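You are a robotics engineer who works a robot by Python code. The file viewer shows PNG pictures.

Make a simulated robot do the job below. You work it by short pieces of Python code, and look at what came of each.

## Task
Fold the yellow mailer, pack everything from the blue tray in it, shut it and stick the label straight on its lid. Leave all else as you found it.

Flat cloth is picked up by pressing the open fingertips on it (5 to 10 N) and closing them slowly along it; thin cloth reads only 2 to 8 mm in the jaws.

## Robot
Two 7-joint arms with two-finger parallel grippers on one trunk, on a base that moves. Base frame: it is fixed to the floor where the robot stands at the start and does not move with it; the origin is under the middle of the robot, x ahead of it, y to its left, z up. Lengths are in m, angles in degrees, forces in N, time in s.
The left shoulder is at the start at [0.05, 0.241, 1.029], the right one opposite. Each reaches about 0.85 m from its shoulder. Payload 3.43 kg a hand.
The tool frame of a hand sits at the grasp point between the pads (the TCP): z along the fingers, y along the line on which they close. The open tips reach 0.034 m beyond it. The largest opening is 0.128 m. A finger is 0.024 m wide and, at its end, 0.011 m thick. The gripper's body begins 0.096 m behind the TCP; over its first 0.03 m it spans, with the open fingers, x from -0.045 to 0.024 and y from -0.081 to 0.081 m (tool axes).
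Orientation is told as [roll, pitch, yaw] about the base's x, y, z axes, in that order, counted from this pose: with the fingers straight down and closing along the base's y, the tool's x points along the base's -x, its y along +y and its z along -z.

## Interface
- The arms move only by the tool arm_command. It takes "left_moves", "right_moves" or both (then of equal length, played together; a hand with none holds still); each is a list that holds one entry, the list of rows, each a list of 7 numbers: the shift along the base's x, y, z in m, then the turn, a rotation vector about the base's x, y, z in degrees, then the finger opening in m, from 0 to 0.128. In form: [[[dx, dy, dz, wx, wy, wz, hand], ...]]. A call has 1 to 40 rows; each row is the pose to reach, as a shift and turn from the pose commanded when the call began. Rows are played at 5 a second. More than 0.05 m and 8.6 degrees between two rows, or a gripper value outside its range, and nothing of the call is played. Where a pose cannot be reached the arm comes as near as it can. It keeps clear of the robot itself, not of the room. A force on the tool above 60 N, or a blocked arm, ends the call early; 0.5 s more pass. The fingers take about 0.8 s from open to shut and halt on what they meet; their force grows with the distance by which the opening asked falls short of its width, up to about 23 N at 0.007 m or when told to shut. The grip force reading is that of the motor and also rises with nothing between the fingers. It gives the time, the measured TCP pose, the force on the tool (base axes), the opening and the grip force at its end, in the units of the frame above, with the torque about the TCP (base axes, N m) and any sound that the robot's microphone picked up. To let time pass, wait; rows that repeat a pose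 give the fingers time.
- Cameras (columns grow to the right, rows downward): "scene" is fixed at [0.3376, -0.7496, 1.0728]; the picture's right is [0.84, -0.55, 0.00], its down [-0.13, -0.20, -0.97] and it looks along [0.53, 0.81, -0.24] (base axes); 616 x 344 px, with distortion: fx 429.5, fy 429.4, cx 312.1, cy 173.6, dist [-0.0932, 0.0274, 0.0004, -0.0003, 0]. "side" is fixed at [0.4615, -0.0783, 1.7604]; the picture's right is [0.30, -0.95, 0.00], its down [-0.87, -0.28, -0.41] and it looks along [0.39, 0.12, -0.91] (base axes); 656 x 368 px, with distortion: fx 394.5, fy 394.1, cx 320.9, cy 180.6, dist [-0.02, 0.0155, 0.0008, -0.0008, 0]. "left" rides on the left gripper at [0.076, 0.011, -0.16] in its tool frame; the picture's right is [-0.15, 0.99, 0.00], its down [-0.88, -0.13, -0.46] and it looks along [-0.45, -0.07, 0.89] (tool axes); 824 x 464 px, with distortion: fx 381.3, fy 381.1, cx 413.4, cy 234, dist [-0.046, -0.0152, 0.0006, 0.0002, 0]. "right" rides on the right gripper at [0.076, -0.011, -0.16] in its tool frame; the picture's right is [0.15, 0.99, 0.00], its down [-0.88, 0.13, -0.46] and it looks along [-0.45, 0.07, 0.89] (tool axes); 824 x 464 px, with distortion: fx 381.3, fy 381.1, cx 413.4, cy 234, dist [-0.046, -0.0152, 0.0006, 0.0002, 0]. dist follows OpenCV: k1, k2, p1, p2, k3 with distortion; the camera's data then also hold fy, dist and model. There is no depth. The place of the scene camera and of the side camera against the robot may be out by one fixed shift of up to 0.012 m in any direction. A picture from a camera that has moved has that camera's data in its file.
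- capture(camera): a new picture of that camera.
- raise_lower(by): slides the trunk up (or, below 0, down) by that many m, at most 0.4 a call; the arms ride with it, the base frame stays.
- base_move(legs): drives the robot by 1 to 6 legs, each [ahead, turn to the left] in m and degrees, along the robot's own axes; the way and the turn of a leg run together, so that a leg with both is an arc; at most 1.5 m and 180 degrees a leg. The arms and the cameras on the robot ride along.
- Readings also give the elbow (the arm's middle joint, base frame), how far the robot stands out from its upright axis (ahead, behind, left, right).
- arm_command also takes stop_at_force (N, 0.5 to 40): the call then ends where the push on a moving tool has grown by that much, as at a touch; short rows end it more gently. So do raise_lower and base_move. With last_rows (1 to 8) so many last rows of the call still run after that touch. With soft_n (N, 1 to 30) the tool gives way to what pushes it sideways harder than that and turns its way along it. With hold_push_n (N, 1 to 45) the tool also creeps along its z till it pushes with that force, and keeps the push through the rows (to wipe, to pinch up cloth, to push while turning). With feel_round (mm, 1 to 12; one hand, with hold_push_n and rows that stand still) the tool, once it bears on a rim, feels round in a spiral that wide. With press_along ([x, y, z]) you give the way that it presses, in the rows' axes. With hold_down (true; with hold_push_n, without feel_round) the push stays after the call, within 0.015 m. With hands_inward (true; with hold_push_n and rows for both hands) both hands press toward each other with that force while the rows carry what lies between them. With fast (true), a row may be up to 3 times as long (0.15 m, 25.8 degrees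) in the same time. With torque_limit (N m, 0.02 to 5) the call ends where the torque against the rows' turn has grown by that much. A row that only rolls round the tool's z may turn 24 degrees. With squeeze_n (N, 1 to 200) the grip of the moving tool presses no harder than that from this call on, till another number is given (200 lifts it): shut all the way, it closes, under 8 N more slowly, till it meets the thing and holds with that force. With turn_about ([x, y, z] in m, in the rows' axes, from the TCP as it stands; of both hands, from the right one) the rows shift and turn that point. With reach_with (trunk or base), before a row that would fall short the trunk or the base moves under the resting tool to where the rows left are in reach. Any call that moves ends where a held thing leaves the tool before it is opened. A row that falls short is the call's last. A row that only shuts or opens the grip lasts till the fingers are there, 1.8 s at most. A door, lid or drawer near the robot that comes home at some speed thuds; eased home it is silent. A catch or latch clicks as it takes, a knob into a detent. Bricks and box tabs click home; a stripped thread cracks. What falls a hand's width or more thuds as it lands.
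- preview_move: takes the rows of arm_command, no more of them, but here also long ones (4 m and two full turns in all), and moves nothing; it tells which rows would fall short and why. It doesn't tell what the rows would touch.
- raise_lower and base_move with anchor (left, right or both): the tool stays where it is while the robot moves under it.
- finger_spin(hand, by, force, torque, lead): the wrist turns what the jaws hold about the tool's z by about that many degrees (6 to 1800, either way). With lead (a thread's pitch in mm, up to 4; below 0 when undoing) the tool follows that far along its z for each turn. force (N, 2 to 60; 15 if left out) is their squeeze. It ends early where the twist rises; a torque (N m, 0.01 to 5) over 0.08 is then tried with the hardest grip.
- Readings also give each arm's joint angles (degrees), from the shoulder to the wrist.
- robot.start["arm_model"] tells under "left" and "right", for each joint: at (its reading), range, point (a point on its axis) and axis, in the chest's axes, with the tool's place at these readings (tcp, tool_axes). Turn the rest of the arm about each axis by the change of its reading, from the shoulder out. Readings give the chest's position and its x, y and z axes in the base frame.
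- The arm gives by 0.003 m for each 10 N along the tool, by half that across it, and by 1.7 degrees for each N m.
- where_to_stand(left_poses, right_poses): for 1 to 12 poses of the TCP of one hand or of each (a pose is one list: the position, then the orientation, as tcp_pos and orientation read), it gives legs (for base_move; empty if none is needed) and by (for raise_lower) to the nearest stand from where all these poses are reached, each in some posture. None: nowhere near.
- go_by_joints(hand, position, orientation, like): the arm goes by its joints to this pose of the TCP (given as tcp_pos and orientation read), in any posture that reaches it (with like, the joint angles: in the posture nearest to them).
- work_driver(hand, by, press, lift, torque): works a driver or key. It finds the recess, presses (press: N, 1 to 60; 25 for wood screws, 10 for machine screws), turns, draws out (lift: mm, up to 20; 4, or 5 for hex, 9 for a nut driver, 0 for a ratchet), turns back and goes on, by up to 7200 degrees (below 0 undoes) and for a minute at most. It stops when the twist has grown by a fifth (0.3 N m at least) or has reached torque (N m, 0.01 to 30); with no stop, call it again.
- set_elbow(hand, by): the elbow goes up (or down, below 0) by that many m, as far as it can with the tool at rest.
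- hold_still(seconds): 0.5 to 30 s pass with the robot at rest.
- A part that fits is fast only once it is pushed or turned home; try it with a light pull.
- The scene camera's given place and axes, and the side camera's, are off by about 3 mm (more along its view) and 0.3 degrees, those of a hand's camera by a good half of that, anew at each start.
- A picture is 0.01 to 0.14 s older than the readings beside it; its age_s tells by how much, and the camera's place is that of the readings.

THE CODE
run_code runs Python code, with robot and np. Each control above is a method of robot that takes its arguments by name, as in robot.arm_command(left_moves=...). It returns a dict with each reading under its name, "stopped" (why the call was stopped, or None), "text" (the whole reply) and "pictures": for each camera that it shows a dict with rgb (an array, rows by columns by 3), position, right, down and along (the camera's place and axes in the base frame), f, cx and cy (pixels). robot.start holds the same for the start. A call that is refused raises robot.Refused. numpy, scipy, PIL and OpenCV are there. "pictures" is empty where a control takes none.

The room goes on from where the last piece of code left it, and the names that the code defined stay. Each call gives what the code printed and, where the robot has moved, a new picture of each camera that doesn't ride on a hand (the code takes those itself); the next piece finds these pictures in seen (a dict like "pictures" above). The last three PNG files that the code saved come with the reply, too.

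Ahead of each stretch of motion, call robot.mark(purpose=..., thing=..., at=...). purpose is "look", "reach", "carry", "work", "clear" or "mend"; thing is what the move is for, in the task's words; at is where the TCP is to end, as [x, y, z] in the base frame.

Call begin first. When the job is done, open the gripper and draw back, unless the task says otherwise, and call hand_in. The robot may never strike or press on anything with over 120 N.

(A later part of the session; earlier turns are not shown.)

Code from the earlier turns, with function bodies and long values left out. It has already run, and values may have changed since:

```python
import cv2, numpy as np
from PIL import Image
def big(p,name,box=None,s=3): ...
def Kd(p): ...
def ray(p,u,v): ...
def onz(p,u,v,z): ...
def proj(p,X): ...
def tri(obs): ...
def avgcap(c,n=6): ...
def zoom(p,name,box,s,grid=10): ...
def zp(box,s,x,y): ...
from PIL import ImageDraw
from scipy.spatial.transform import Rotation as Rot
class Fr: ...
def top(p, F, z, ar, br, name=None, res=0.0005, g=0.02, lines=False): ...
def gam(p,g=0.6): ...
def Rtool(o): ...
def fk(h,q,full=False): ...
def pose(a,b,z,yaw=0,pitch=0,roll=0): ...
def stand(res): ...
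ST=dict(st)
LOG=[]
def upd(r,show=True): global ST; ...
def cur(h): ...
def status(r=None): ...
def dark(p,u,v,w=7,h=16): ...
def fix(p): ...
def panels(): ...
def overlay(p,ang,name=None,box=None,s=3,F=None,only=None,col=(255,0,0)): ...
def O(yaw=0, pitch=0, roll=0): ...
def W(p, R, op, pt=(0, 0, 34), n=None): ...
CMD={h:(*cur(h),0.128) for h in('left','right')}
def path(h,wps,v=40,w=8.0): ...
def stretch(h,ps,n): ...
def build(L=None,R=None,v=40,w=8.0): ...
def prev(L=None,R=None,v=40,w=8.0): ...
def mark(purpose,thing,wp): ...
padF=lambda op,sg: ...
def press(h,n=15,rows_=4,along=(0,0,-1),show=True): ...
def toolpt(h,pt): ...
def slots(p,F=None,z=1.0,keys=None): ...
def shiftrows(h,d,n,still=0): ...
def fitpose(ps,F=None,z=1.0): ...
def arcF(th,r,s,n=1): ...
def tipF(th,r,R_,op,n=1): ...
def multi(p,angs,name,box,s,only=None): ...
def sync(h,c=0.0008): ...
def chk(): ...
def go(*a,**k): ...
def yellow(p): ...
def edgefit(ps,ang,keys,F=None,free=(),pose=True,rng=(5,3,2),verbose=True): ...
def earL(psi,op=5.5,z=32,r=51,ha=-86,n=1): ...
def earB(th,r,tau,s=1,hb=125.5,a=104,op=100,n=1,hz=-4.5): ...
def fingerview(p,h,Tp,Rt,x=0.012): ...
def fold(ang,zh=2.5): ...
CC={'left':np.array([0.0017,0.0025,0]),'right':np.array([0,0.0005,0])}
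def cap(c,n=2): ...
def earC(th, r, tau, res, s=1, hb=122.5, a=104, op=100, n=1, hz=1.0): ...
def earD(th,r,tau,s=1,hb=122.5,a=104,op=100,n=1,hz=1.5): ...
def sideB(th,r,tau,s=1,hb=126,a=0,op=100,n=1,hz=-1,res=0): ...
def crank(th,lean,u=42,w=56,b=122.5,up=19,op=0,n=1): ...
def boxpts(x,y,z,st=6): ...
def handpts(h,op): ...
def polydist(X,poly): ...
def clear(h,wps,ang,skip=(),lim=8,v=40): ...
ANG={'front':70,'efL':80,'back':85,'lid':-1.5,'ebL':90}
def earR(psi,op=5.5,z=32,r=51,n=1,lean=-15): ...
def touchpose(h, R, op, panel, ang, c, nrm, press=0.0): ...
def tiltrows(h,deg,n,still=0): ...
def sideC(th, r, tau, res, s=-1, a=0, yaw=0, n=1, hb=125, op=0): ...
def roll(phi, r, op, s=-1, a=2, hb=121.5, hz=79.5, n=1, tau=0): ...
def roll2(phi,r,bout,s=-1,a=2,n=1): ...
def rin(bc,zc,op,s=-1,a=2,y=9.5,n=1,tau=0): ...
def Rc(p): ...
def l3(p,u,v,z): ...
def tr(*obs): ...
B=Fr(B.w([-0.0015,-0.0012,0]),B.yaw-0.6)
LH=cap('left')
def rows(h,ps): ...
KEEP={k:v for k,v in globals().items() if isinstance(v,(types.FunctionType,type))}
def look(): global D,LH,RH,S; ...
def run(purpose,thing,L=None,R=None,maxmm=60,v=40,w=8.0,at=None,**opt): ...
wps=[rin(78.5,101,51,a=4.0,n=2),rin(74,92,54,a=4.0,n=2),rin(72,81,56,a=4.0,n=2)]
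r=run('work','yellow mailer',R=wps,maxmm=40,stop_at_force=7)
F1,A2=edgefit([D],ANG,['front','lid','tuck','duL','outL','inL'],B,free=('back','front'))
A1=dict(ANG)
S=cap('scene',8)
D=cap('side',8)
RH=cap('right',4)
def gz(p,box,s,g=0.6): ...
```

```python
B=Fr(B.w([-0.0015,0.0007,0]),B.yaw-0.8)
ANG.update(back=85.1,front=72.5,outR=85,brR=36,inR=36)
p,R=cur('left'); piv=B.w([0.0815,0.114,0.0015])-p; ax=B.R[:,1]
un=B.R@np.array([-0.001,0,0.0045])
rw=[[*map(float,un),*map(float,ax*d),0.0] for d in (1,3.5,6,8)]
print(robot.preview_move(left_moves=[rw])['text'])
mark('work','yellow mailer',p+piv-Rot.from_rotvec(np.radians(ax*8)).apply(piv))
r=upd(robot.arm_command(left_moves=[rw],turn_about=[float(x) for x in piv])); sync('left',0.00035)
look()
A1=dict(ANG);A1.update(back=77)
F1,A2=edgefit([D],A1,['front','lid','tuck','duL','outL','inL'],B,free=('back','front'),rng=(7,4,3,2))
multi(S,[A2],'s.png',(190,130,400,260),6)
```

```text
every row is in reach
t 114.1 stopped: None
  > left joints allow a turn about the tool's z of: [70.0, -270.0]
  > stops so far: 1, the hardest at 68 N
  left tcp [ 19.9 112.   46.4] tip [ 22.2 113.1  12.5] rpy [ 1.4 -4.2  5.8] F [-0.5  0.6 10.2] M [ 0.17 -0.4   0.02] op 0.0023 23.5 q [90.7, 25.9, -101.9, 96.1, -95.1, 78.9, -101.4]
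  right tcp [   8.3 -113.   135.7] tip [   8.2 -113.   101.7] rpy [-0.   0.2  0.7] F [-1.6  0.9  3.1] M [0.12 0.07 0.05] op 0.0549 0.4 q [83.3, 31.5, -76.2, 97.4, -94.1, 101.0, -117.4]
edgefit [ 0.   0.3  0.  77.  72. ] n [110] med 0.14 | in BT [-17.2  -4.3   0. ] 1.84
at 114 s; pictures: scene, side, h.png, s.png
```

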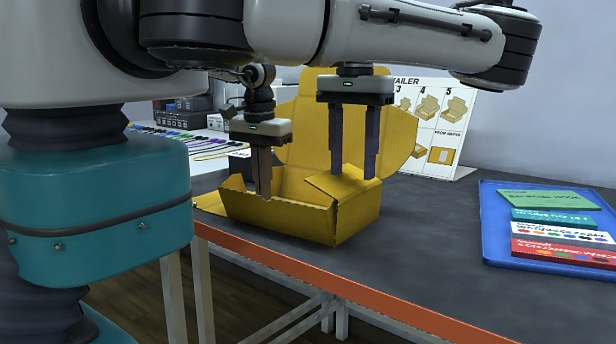

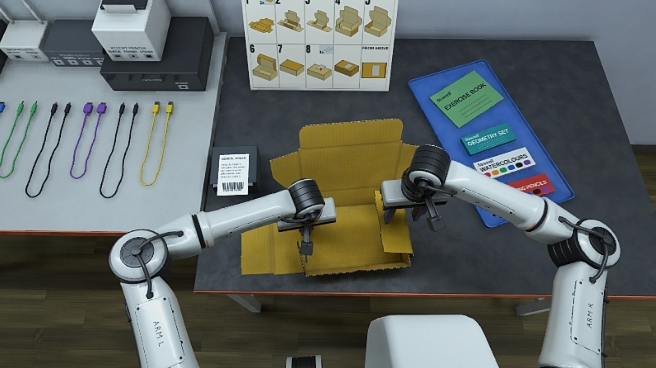

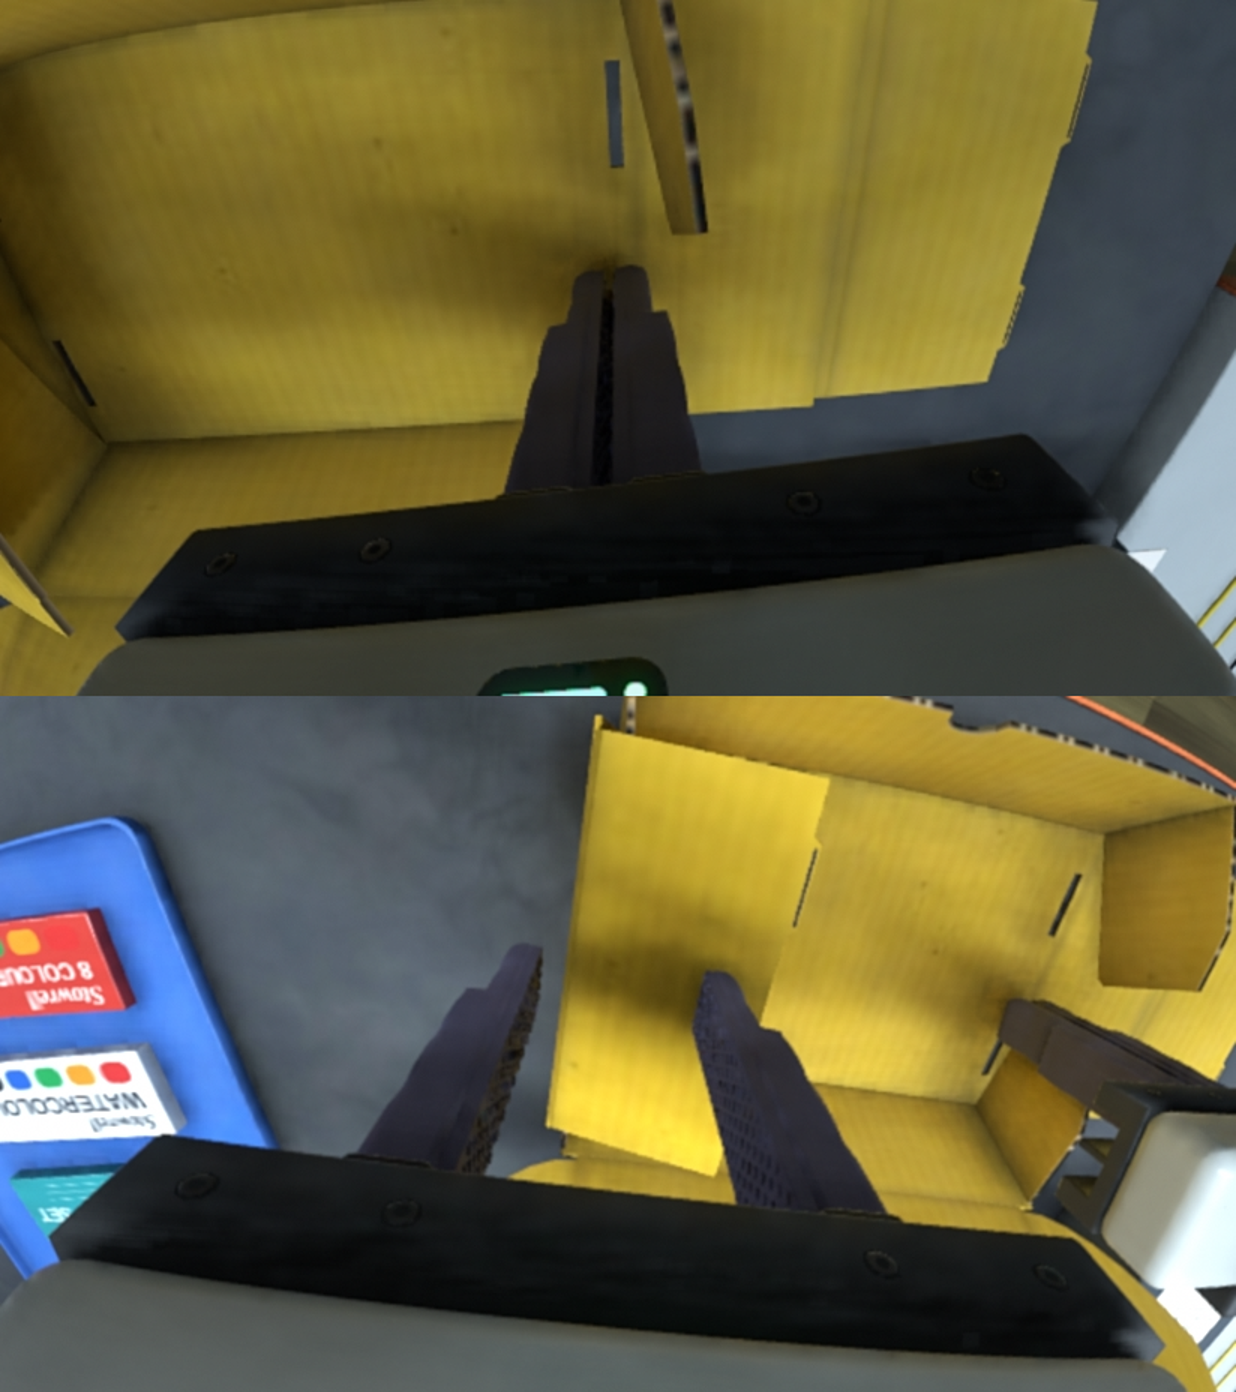

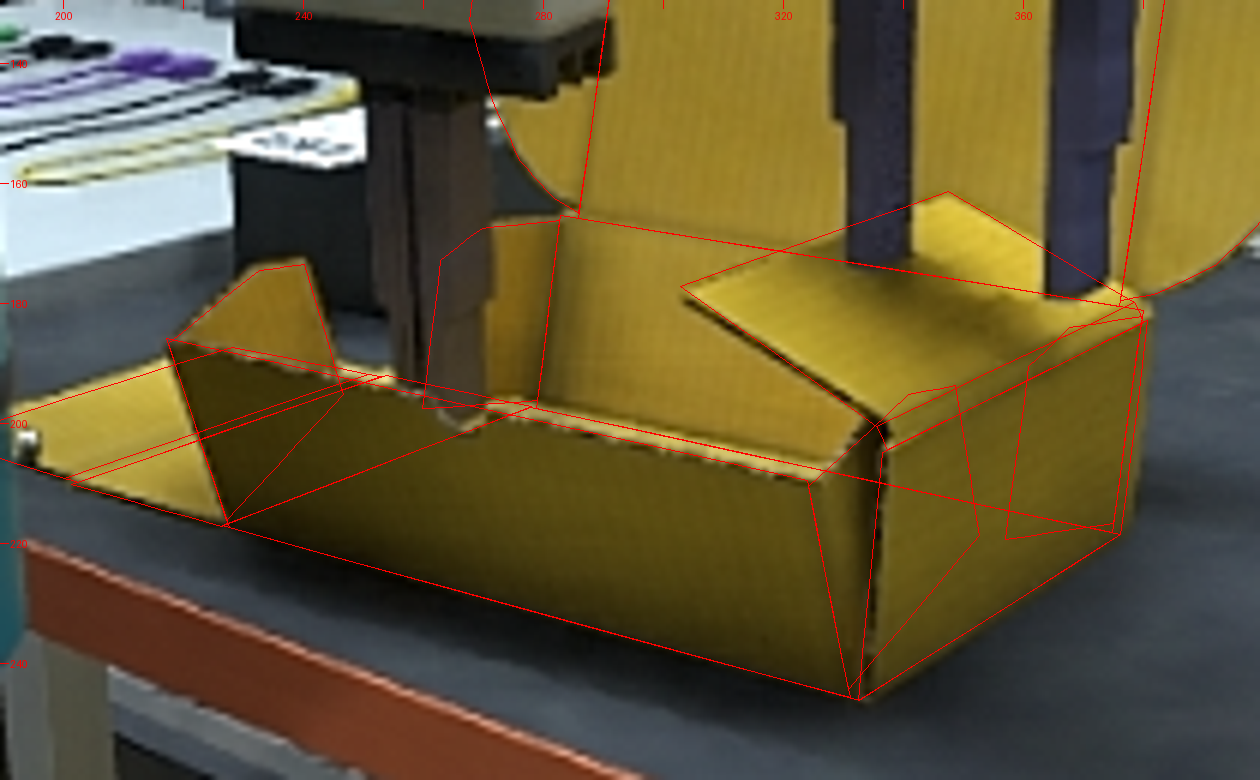

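```python
ANG.update(back=77,front=72)
p,R=cur('left'); piv=B.w([0.0815,0.114,0.0015])-p; ax=B.R[:,1]
un=B.R@np.array([0,0,0.002])
rw=[[*map(float,un),*map(float,ax*d),0.0] for d in (1,2.5)]
rw=[[*map(float,un*k),*map(float,ax*d),0.0] for d,k in ((1.2,1),(3,1.5))]
mark('work','yellow mailer',p+piv-Rot.from_rotvec(np.radians(ax*3)).apply(piv))
r=upd(robot.arm_command(left_moves=[rw],turn_about=[float(x) for x in piv])); sync('left',0.00035)
look()
A1=dict(ANG);A1.update(back=74)
F1,A2=edgefit([D],A1,['front','lid','tuck','duL','outL','inL'],B,free=('back','front'),rng=(7,4,3,2))
multi(LH,[dict(A2,ebR=90,efR=90),dict(A2,ebR=100,efR=100)],'l.png',(0,100,200,464),3,only=['ebR','efR','floor','back'])
```

```text
t 114.8 stopped: None
  > left joints allow a turn about the tool's z of: [60.0, -270.0]
  > stops so far: 1, the hardest at 68 N
  left tcp [ 22.3 113.7  48.6] tip [ 22.9 114.8  14.6] rpy [ 1.6 -1.3  5.8] F [-1.2 -0.6  0. ] M [ 0.08 -0.58 -0.03] op 0.0021 23.0 q [90.5, 25.3, -101.1, 93.1, -91.8, 80.3, -104.6]
  right tcp [   8.7 -111.5  136.1] tip [   8.6 -111.4  102.1] rpy [0.2 0.1 0.5] F [2.3 0.7 3.6] M [ 0.2  -0.05 -0.04] op 0.0552 0.3 q [83.4, 31.5, -76.1, 97.3, -94.2, 100.9, -117.3]
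edgefit [ 0.1  0.9 -0.2 75.  73.2] n [110] med 0.14 | in BT [-17.2  -3.8   0. ] 1.67
at 115 s; pictures: scene, side, h.png, l.png
```

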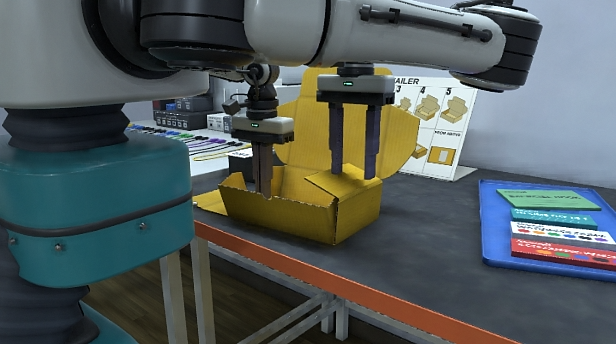

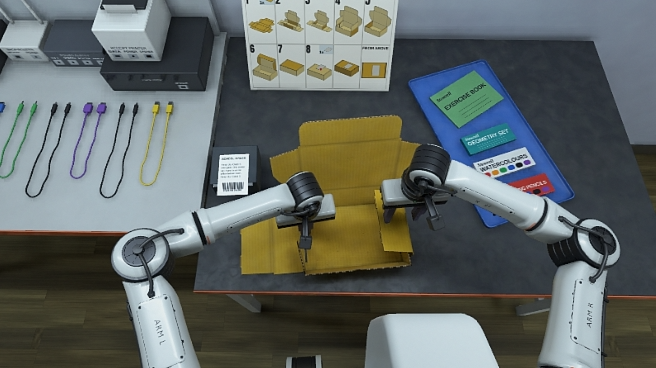

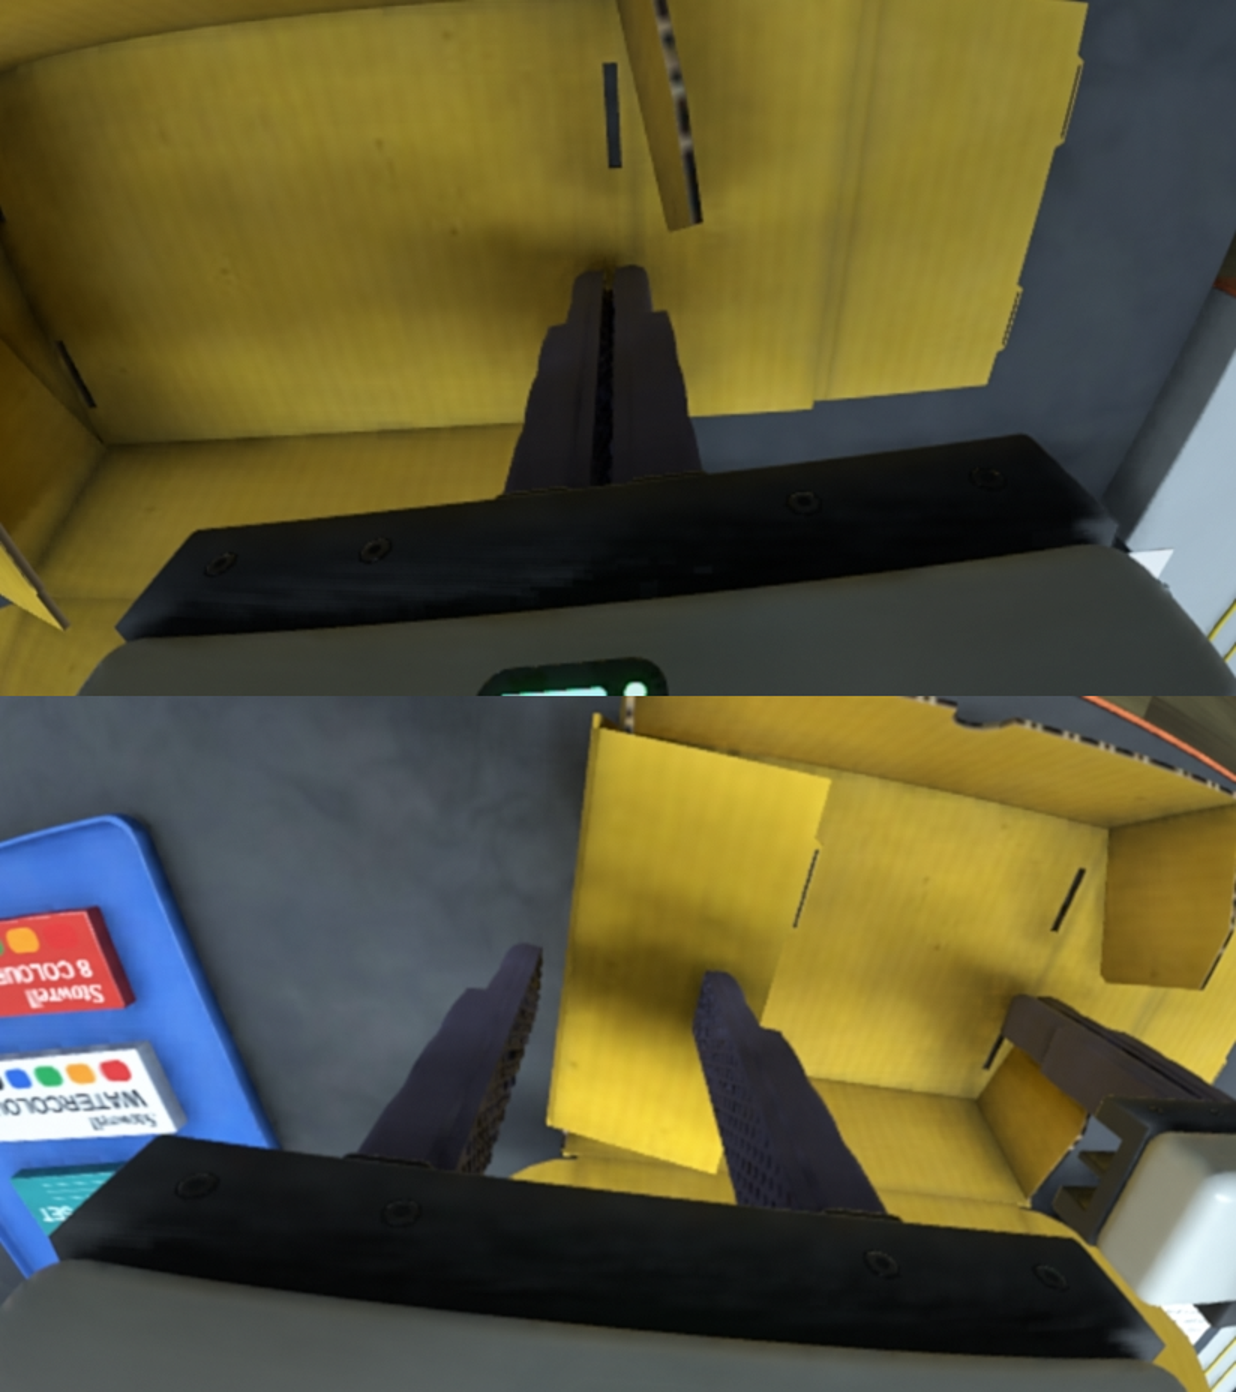

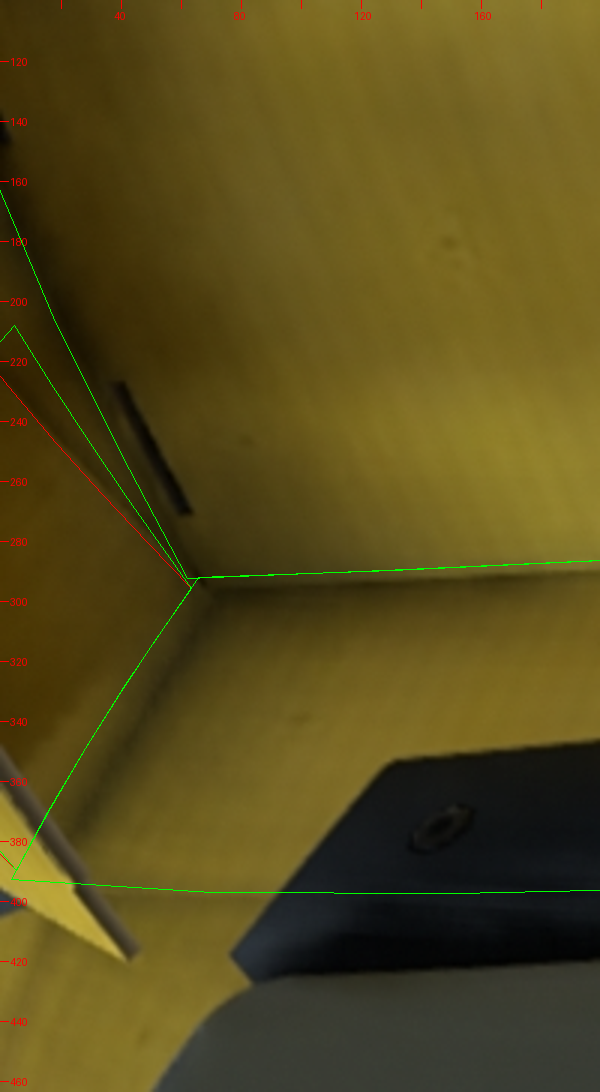

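```python
p,R=cur('left'); sync('left',0.00035)
w0=dict(p=CMD['left'][0].copy(),R=CMD['left'][1].copy(),op=0.016,n=1)
wps=[w0,W((22,121,55),O(14),32,n=2),W((12,128,98),O(42),68),W((3,130,102),O(74),95),W((0,130,94),O(90),104,n=2)]
A1=dict(ANG,back=76,front=72,ebL=83,efL=80)
clear('left',wps,A1,lim=4)
r=run('reach','yellow mailer',L=wps,maxmm=110)
look()
F1,A2=edgefit([D],A1,['front','lid','tuck','duL','outL','inL'],B,free=('back','front'),rng=(7,4,3,2))
multi(LH,[A2],'l.png',(100,60,724,400),2,only=['ebL','efL','floor','outL'])
multi(S,[A2],'s.png',(190,130,400,260),6)
```

```text
row 1 ['fing-ebL -1']
 row 2 ['fing-ebL -1']
 row 3 ['fing-ebL 3']
13 rows
t 118.4 stopped: None
  > left joints allow a turn about the tool's z of: [150.0, -190.0]
  > stops so far: 1, the hardest at 68 N
  left tcp [  0.4 130.4 126.8] tip [  0.4 129.7  92.8] rpy [-0.1  1.1 90. ] F [ 0.4  0.  -0.3] M [ 0.01 -0.   -0.02] op 0.1044 0.0 q [98.8, 32.0, -97.7, 100.8, -82.9, 84.7, -20.4]
  right tcp [   8.7 -111.7  135. ] tip [   8.6 -111.7  101. ] rpy [0.1 0.2 0.5] F [1.3 0.5 2.3] M [ 0.05 -0.03 -0.04] op 0.0549 0.0 q [83.2, 31.5, -76.4, 97.5, -94.4, 100.8, -117.2]
  resync left [ 0.4  0.4 -1.2] 1.1
edgefit [ 0.9  0.6  0.1 76.  71.9] n [119] med 0.19 | in BT [-16.4  -4.    0. ] 1.9
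at 118 s; pictures: scene, side, h.png, l.png, s.png
```

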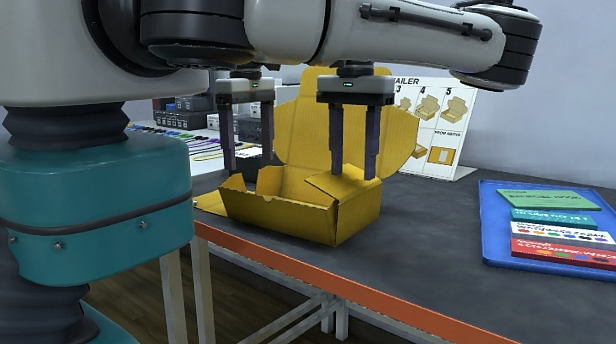

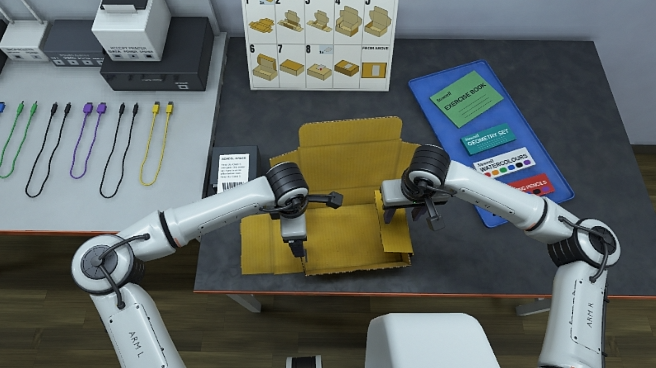

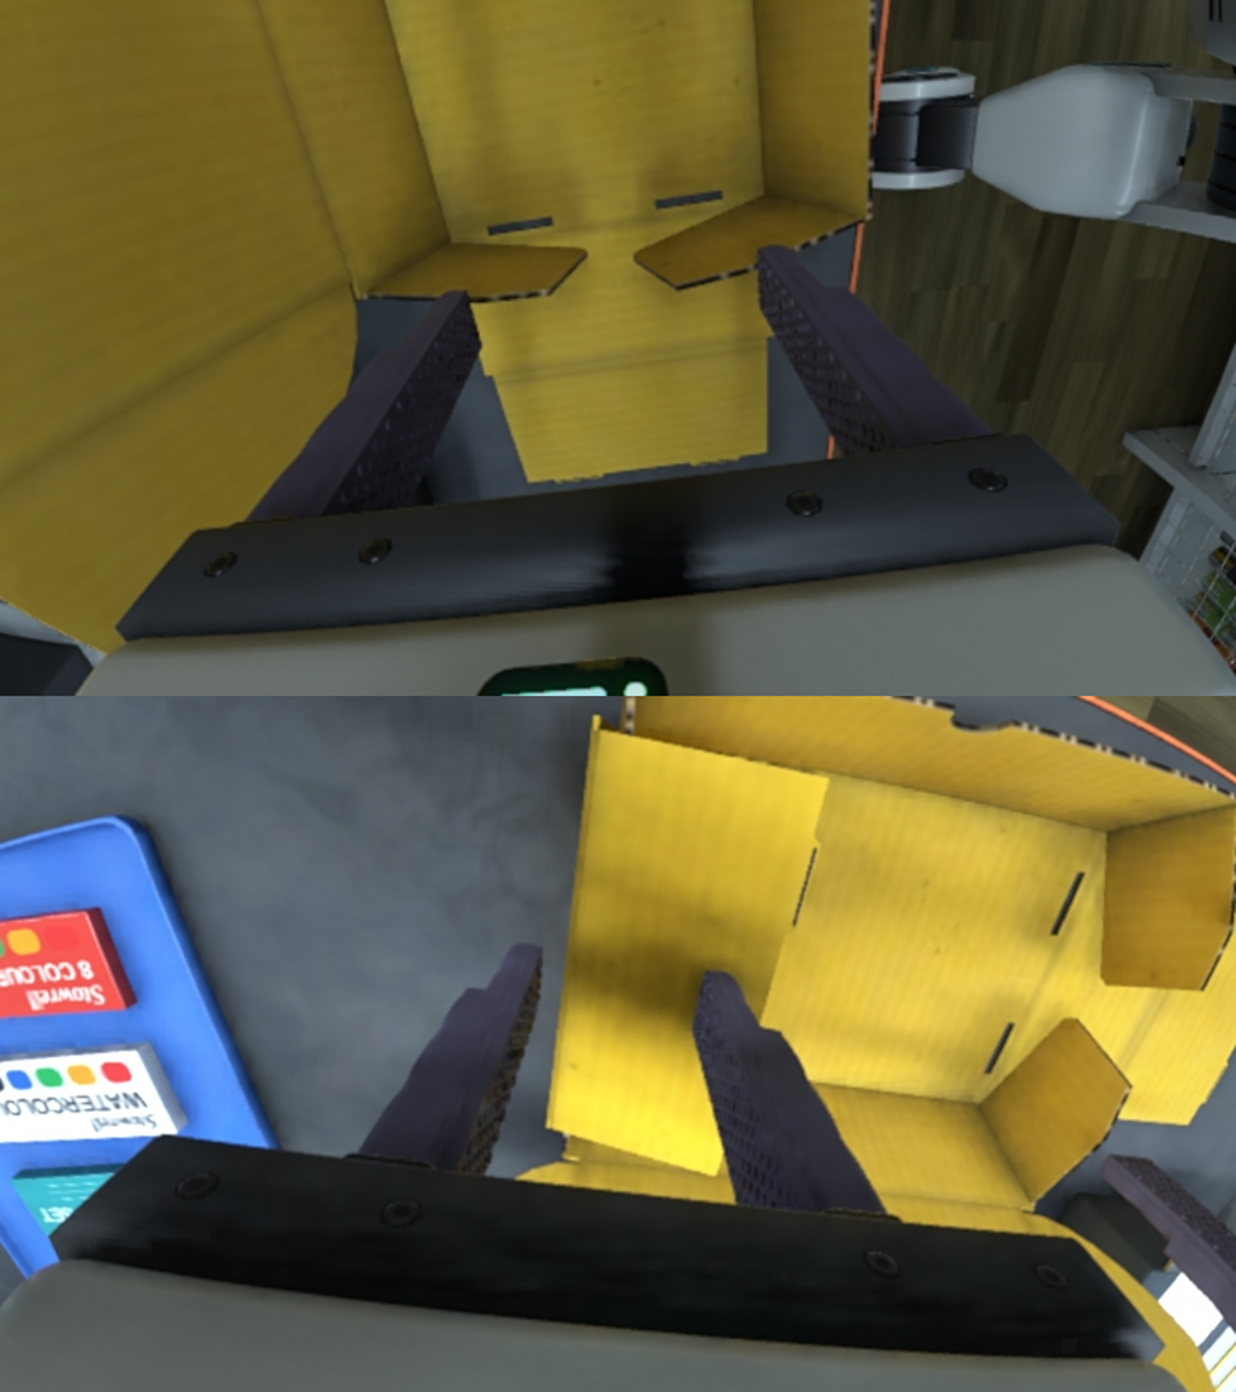

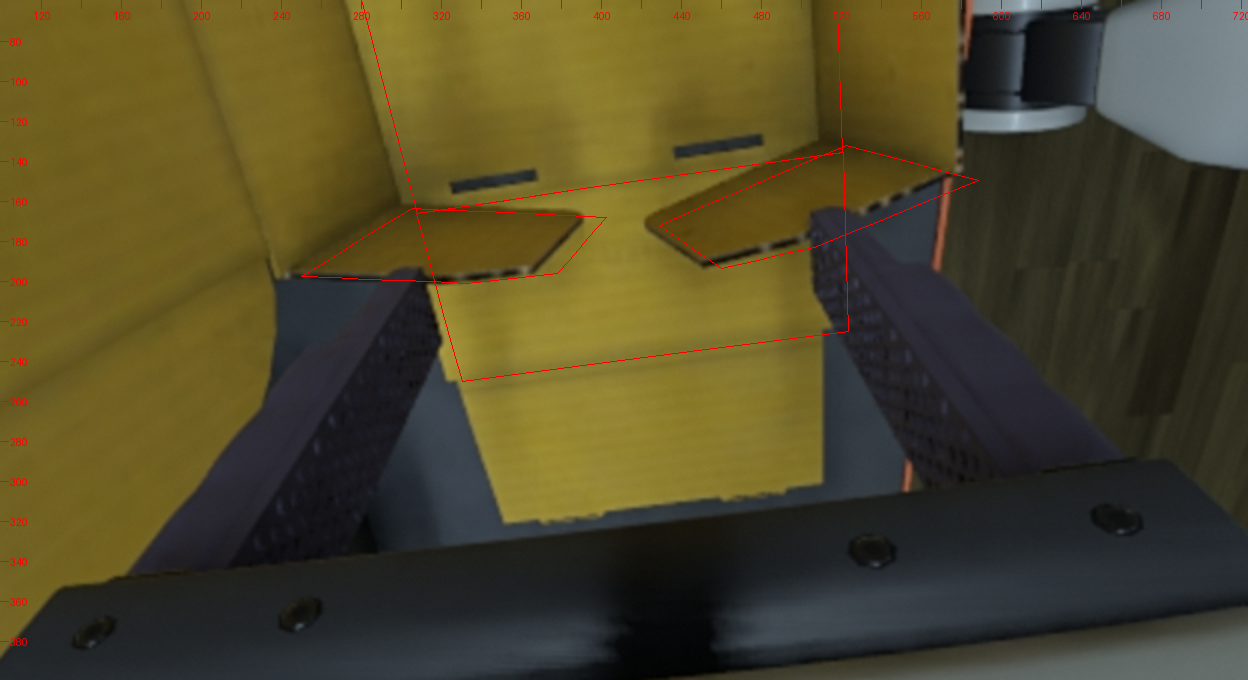

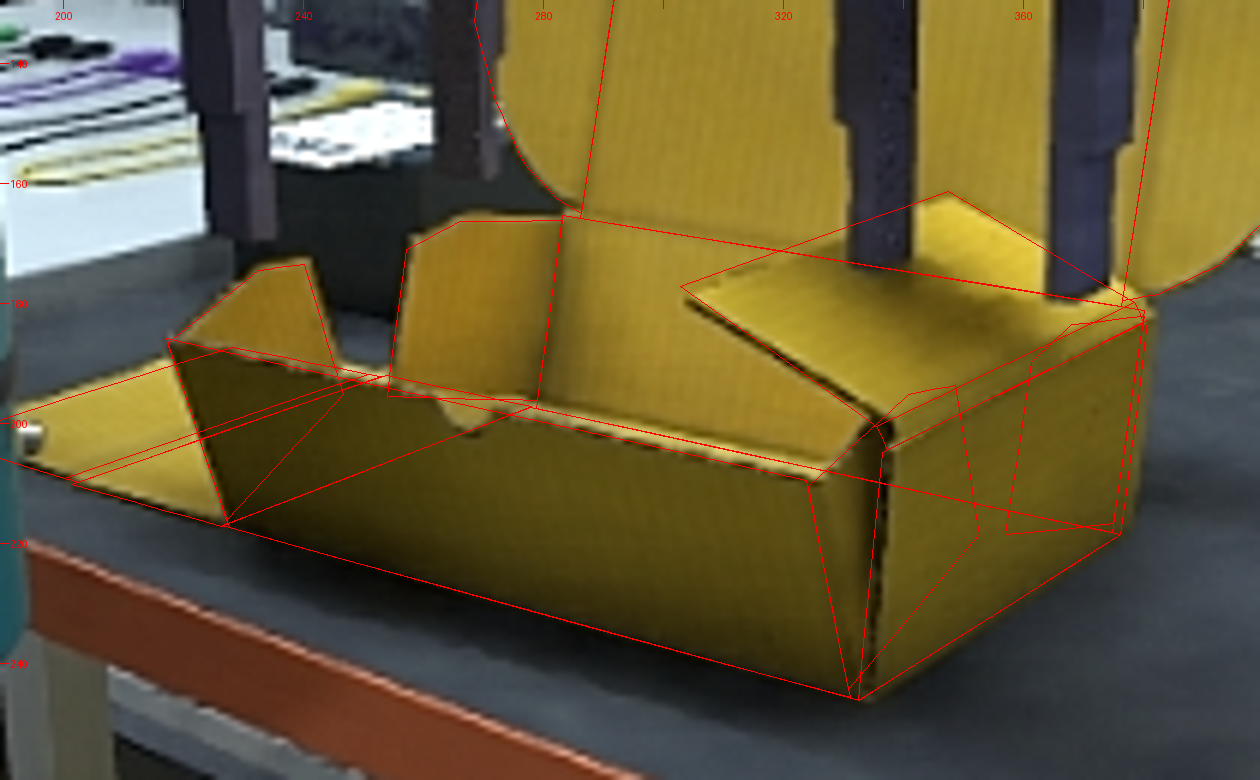

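```python
im=gz(LH,(220,110,600,250),3.5); d=ImageDraw.Draw(im)
p,R=cur('left'); o=ST['left_opening']*500
for sg in(1,-1):
    X=np.array([[12,sg*o,34],[-12,sg*o,34],[-12,sg*o,-12],[12,sg*o,-12],[12,sg*o,34],[12,sg*(o+11),34],[12,sg*(o+11),-12]])/1000@R.T+p
    uv=proj(LH,X); d.line([((u-220+.5)*3.5,(v-110+.5)*3.5) for u,v in uv],fill=(255,0,0))
im.save('l.png')
gz(RH,(640,60,824,340),4).save('r.png')
print(CC)
```

```text
{'left': array([0.0017, 0.0025, 0.    ]), 'right': array([0.    , 0.0005, 0.    ])}
at 118 s; pictures: l.png, r.png
```

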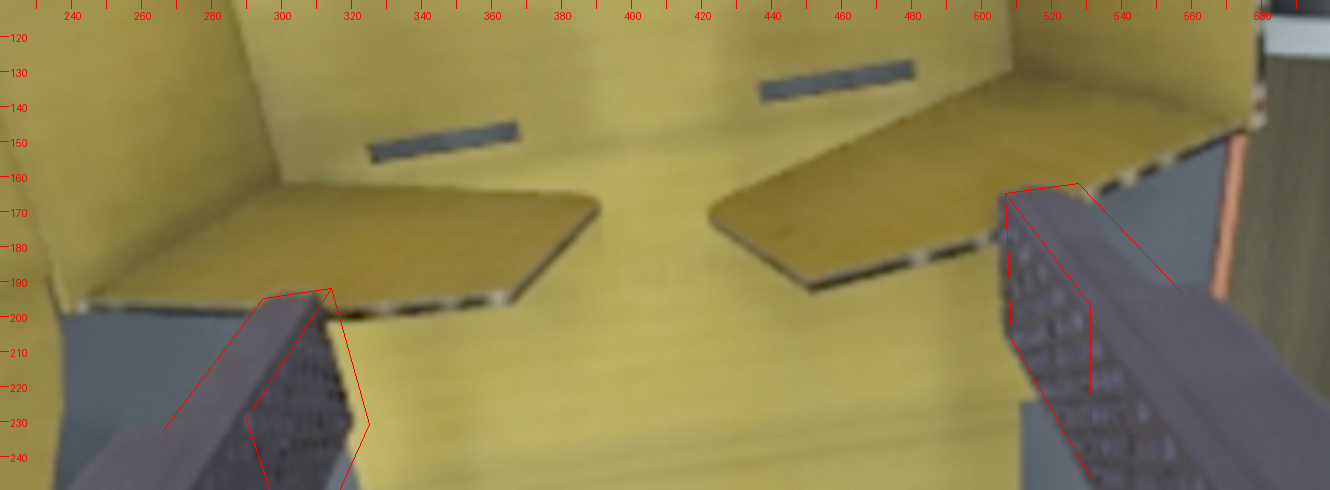

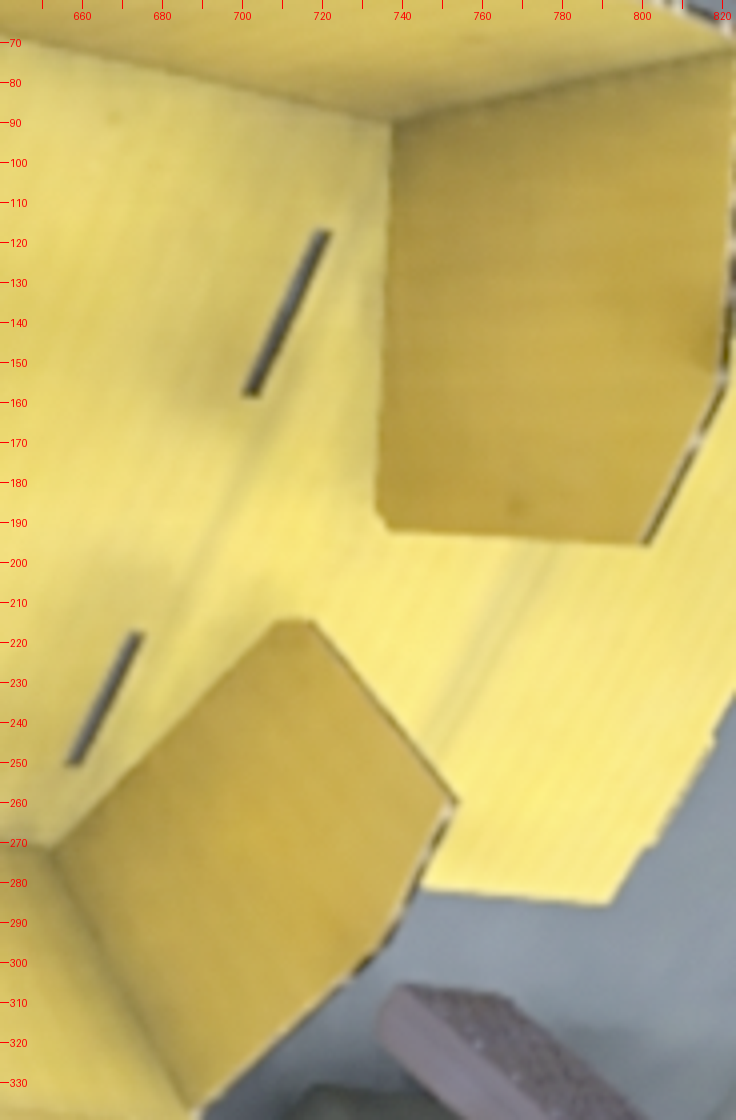

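```python
def fing(p,h,im,box,s,col=(255,0,0)):
    d=ImageDraw.Draw(im); P,R=cur(h); o=ST[h+'_opening']*500
    for sg in(1,-1):
        for x in(12,-12):
            X=np.array([[x,sg*o,-12],[x,sg*o,34],[x,sg*(o+11),34],[x,sg*(o+11),-12]])/1000@R.T+P
            d.line([((u-box[0]+.5)*s,(v-box[1]+.5)*s) for u,v in proj(p,X)],fill=col)
        for y in(o,o+11):
            X=np.array([[12,sg*y,34],[-12,sg*y,34]])/1000@R.T+P
            d.line([((u-box[0]+.5)*s,(v-box[1]+.5)*s) for u,v in proj(p,X)],fill=col)
    return im
KEEP['fing']=fing
S=cap('scene',6);D=cap('side',6);LH=cap('left');RH=cap('right')
bx=(205,130,300,200); fing(S,'left',gz(S,bx,12),bx,12).save('s.png')
bx=(700,250,824,400); fing(RH,'left',gz(RH,bx,6),bx,6).save('r.png')
bx=(270,220,330,285); fing(D,'left',gz(D,bx,14),bx,14).save('d.png')
print('front ear far top',tr((LH,451,192.5),(RH,801.5,195.5),(S,310/6+189.5,259/6+129.5)))
print('back ear far top',tr((LH,366,195),(RH,753.5,260),(S,408/6+189.5,240/6+129.5)))
print('front ear far top',tr((RH,801.5,195.5),(S,310/6+189.5,259/6+129.5)))
print('back ear far top',tr((RH,753.5,260),(S,408/6+189.5,240/6+129.5)))
PP=fold(dict(ANG,back=76,front=72,ebL=83,efL=80),1.5)[0]; print(PP['efL'].round(1),PP['ebL'].round(1))
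print(slots(LH,B,3)); print(slots(RH,B,3))
print(l3(LH,325,153.5,3),l3(LH,367.5,147,3),l3(LH,436.5,136,3),l3(LH,480.5,129.5,3))
print(LH['position'],B.l(np.array(LH['position']))*1000,Rc(LH)@B.R)
```

```text
front ear far top (array([-23.5, 135. ,  81.6]), [array([3.7, 2.7]), array([-3.6,  0.8]), array([ 0.4, -0.3])])
back ear far top (array([ 26.3, 131.3,  78.5]), [array([3.3, 3.9]), array([-0.5, -1. ]), array([ 1.4, -0. ])])
front ear far top (array([-24.3, 136.2,  81.7]), [array([-1.5, -0. ]), array([-0.3, -0.3])])
back ear far top (array([ 27.4, 135.3,  77.1]), [array([1.7, 0.1]), array([0.3, 0.3])])
[[ -82.4  122.     4.4]
 [ -10.3  135.4   27.8]
 [ -26.8  135.4   78.7]
 [ -53.   131.2   82.8]
 [-103.9  122.    70.5]] [[ 82.2 122.    4.4]
 [  8.1 131.4  22.9]
 [ 21.  131.4  74.8]
 [ 47.  128.5  80.7]
 [ 99.  122.   71.8]]
{'LF': (array([-35.7942623 , 116.21299766,   3.        ]), array([458.68862882, 132.66592132]), np.float64(32.75), np.float64(4.5)), 'LR': (array([ 50.33679788, 116.96107917,   3.        ]), array([345.29797216, 150.27537837]), np.float64(33.25), np.float64(4.75))}
{'LF': (array([-38.47372372, 119.8526026 ,   3.        ]), array([710.95280049, 138.91709585]), np.float64(33.5), np.float64(4.0)), 'LR': (array([ 48.75773558, 120.26558837,   3.        ]), array([665.36800385, 235.58710518]), np.float64(33.25), np.float64(4.5))}
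[ 66.2 117.1   3. ] [ 33.2 117.    3. ] [-19.2 116.3   3. ] [-52.  116.1   3. ]
[ 0.72463197 -0.01732128  1.07082827] [-11.61391091  56.4958414  289.02827314] [[-0.98951475  0.14459685 -0.0035    ]
 [ 0.12853444  0.88986888  0.4377    ]
 [ 0.06640392  0.43260492 -0.8991    ]]
at 118 s; pictures: s.png, r.png, d.png
```

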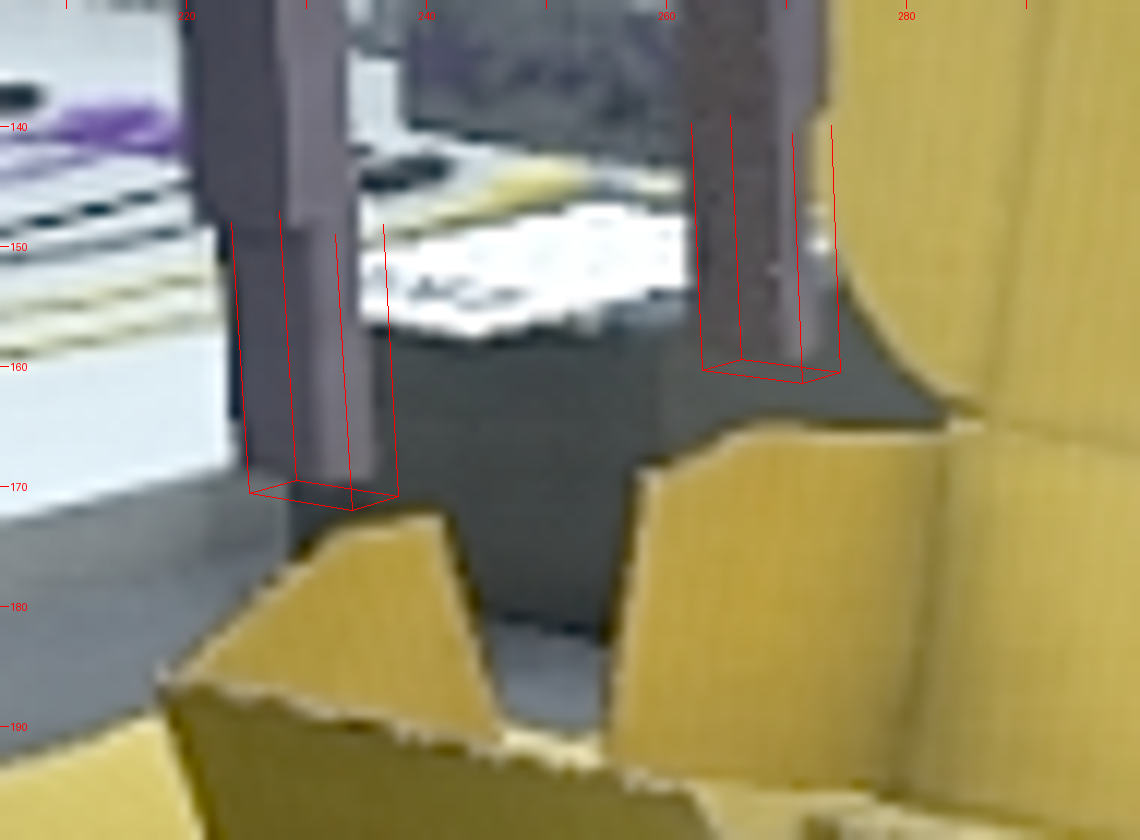

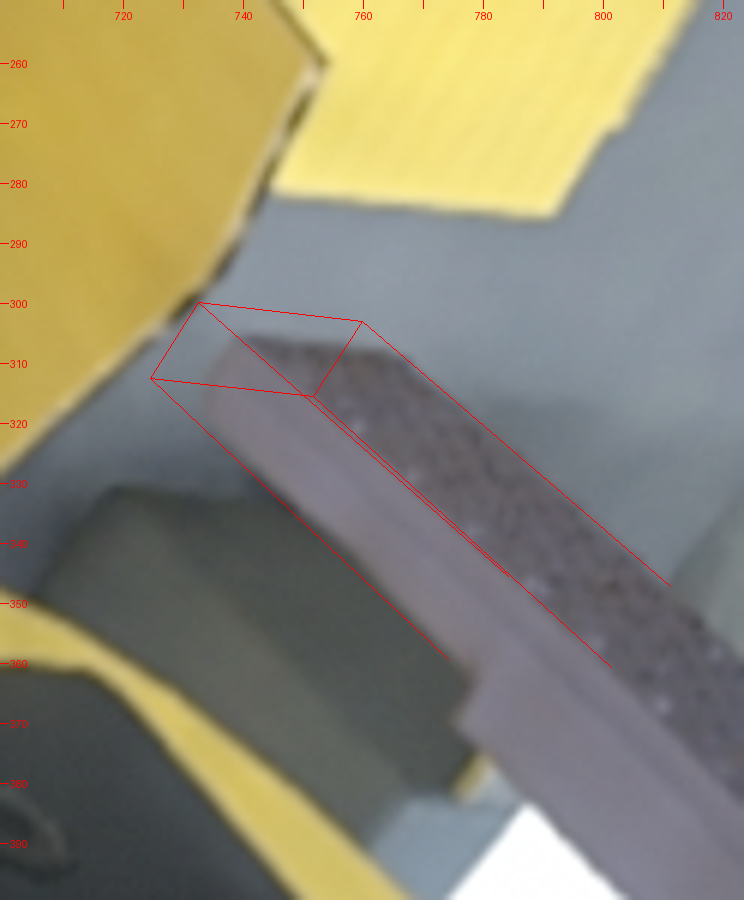

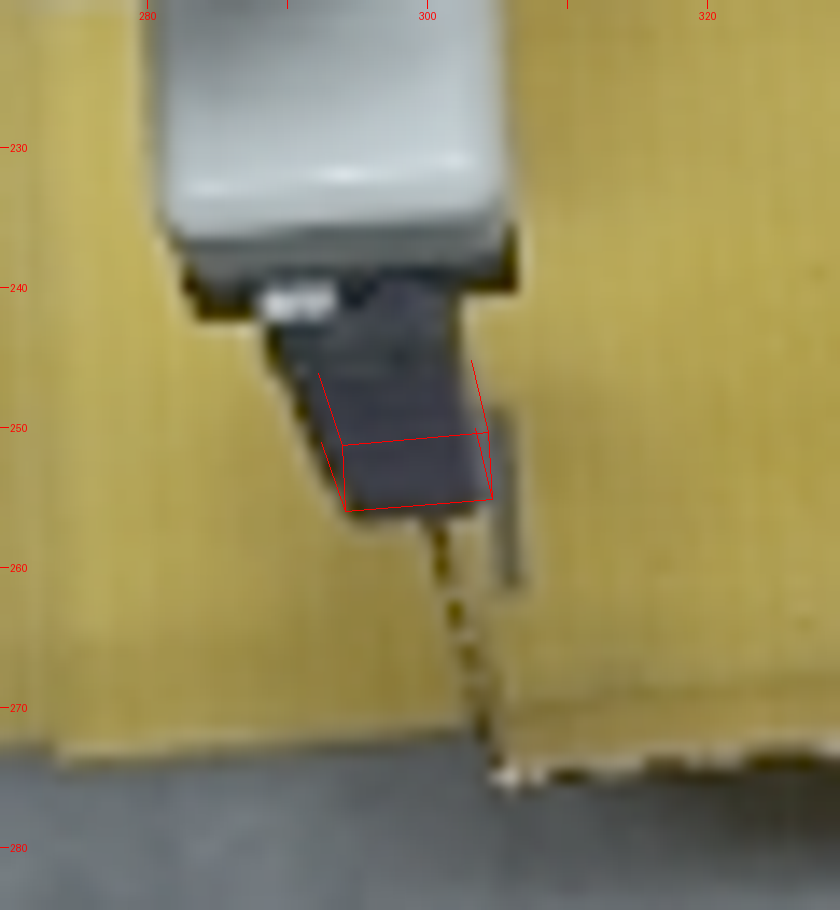

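```python
B=Fr(B.w([0.005,-0.0005,0]),B.yaw-0.6)
ANG.update(back=76,front=72,ebL=83,efL=80)
seq=[(-2.2,86,104),(-2.2,80,104),(-1.5,78.5,97),(-0.5,77,88),(0.3,74.7,78),(1,71.5,69),(1,68.5,64),(1,67.5,64)]
wps=[W((a,129.5,z),O(90),op,n=1) for a,z,op in seq]
r=run('work','yellow mailer',L=wps,maxmm=40)
look()
A1=dict(ANG,back=88,front=88)
F1,A2=edgefit([D],A1,['front','lid','tuck','duL','outL','inL'],B,free=('back','front'),rng=(7,4,3,2),pose=False)
multi(LH,[A2],'l.png',(100,60,724,400),2,only=['ebL','efL','floor','outL'])
multi(S,[A2],'s.png',(190,130,400,260),6)
```

```text
8 rows
t 120.2 stopped: None
  > left joints allow a turn about the tool's z of: [150.0, -190.0]
  > stops so far: 1, the hardest at 68 N
  left tcp [  3.4 130.1 110.5] tip [  3.8 130.2  76.5] rpy [-0.7 -0.1 90. ] F [-1.1  2.1 15.5] M [ 0.   -0.21  0.02] op 0.0626 0.1 q [97.2, 30.5, -98.9, 99.0, -85.3, 83.7, -21.2]
  right tcp [   4.  -110.1  134.2] tip [   4.  -110.2  100.2] rpy [-0.2  0.1  1.1] F [ 0.7 -0.3  1.1] M [ 0.03 -0.03  0.  ] op 0.0549 0.1 q [83.2, 31.4, -76.5, 97.4, -94.5, 100.8, -117.2]
  resync right [ 0.5  1.8 -0.8] 1.05
edgefit [-0.   0.   0.  85.8 77.8] n [52] med 0.36 | in BT [-12.2  -5.    0. ] 1.22
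at 120 s; pictures: scene, side, h.png, l.png, s.png
```

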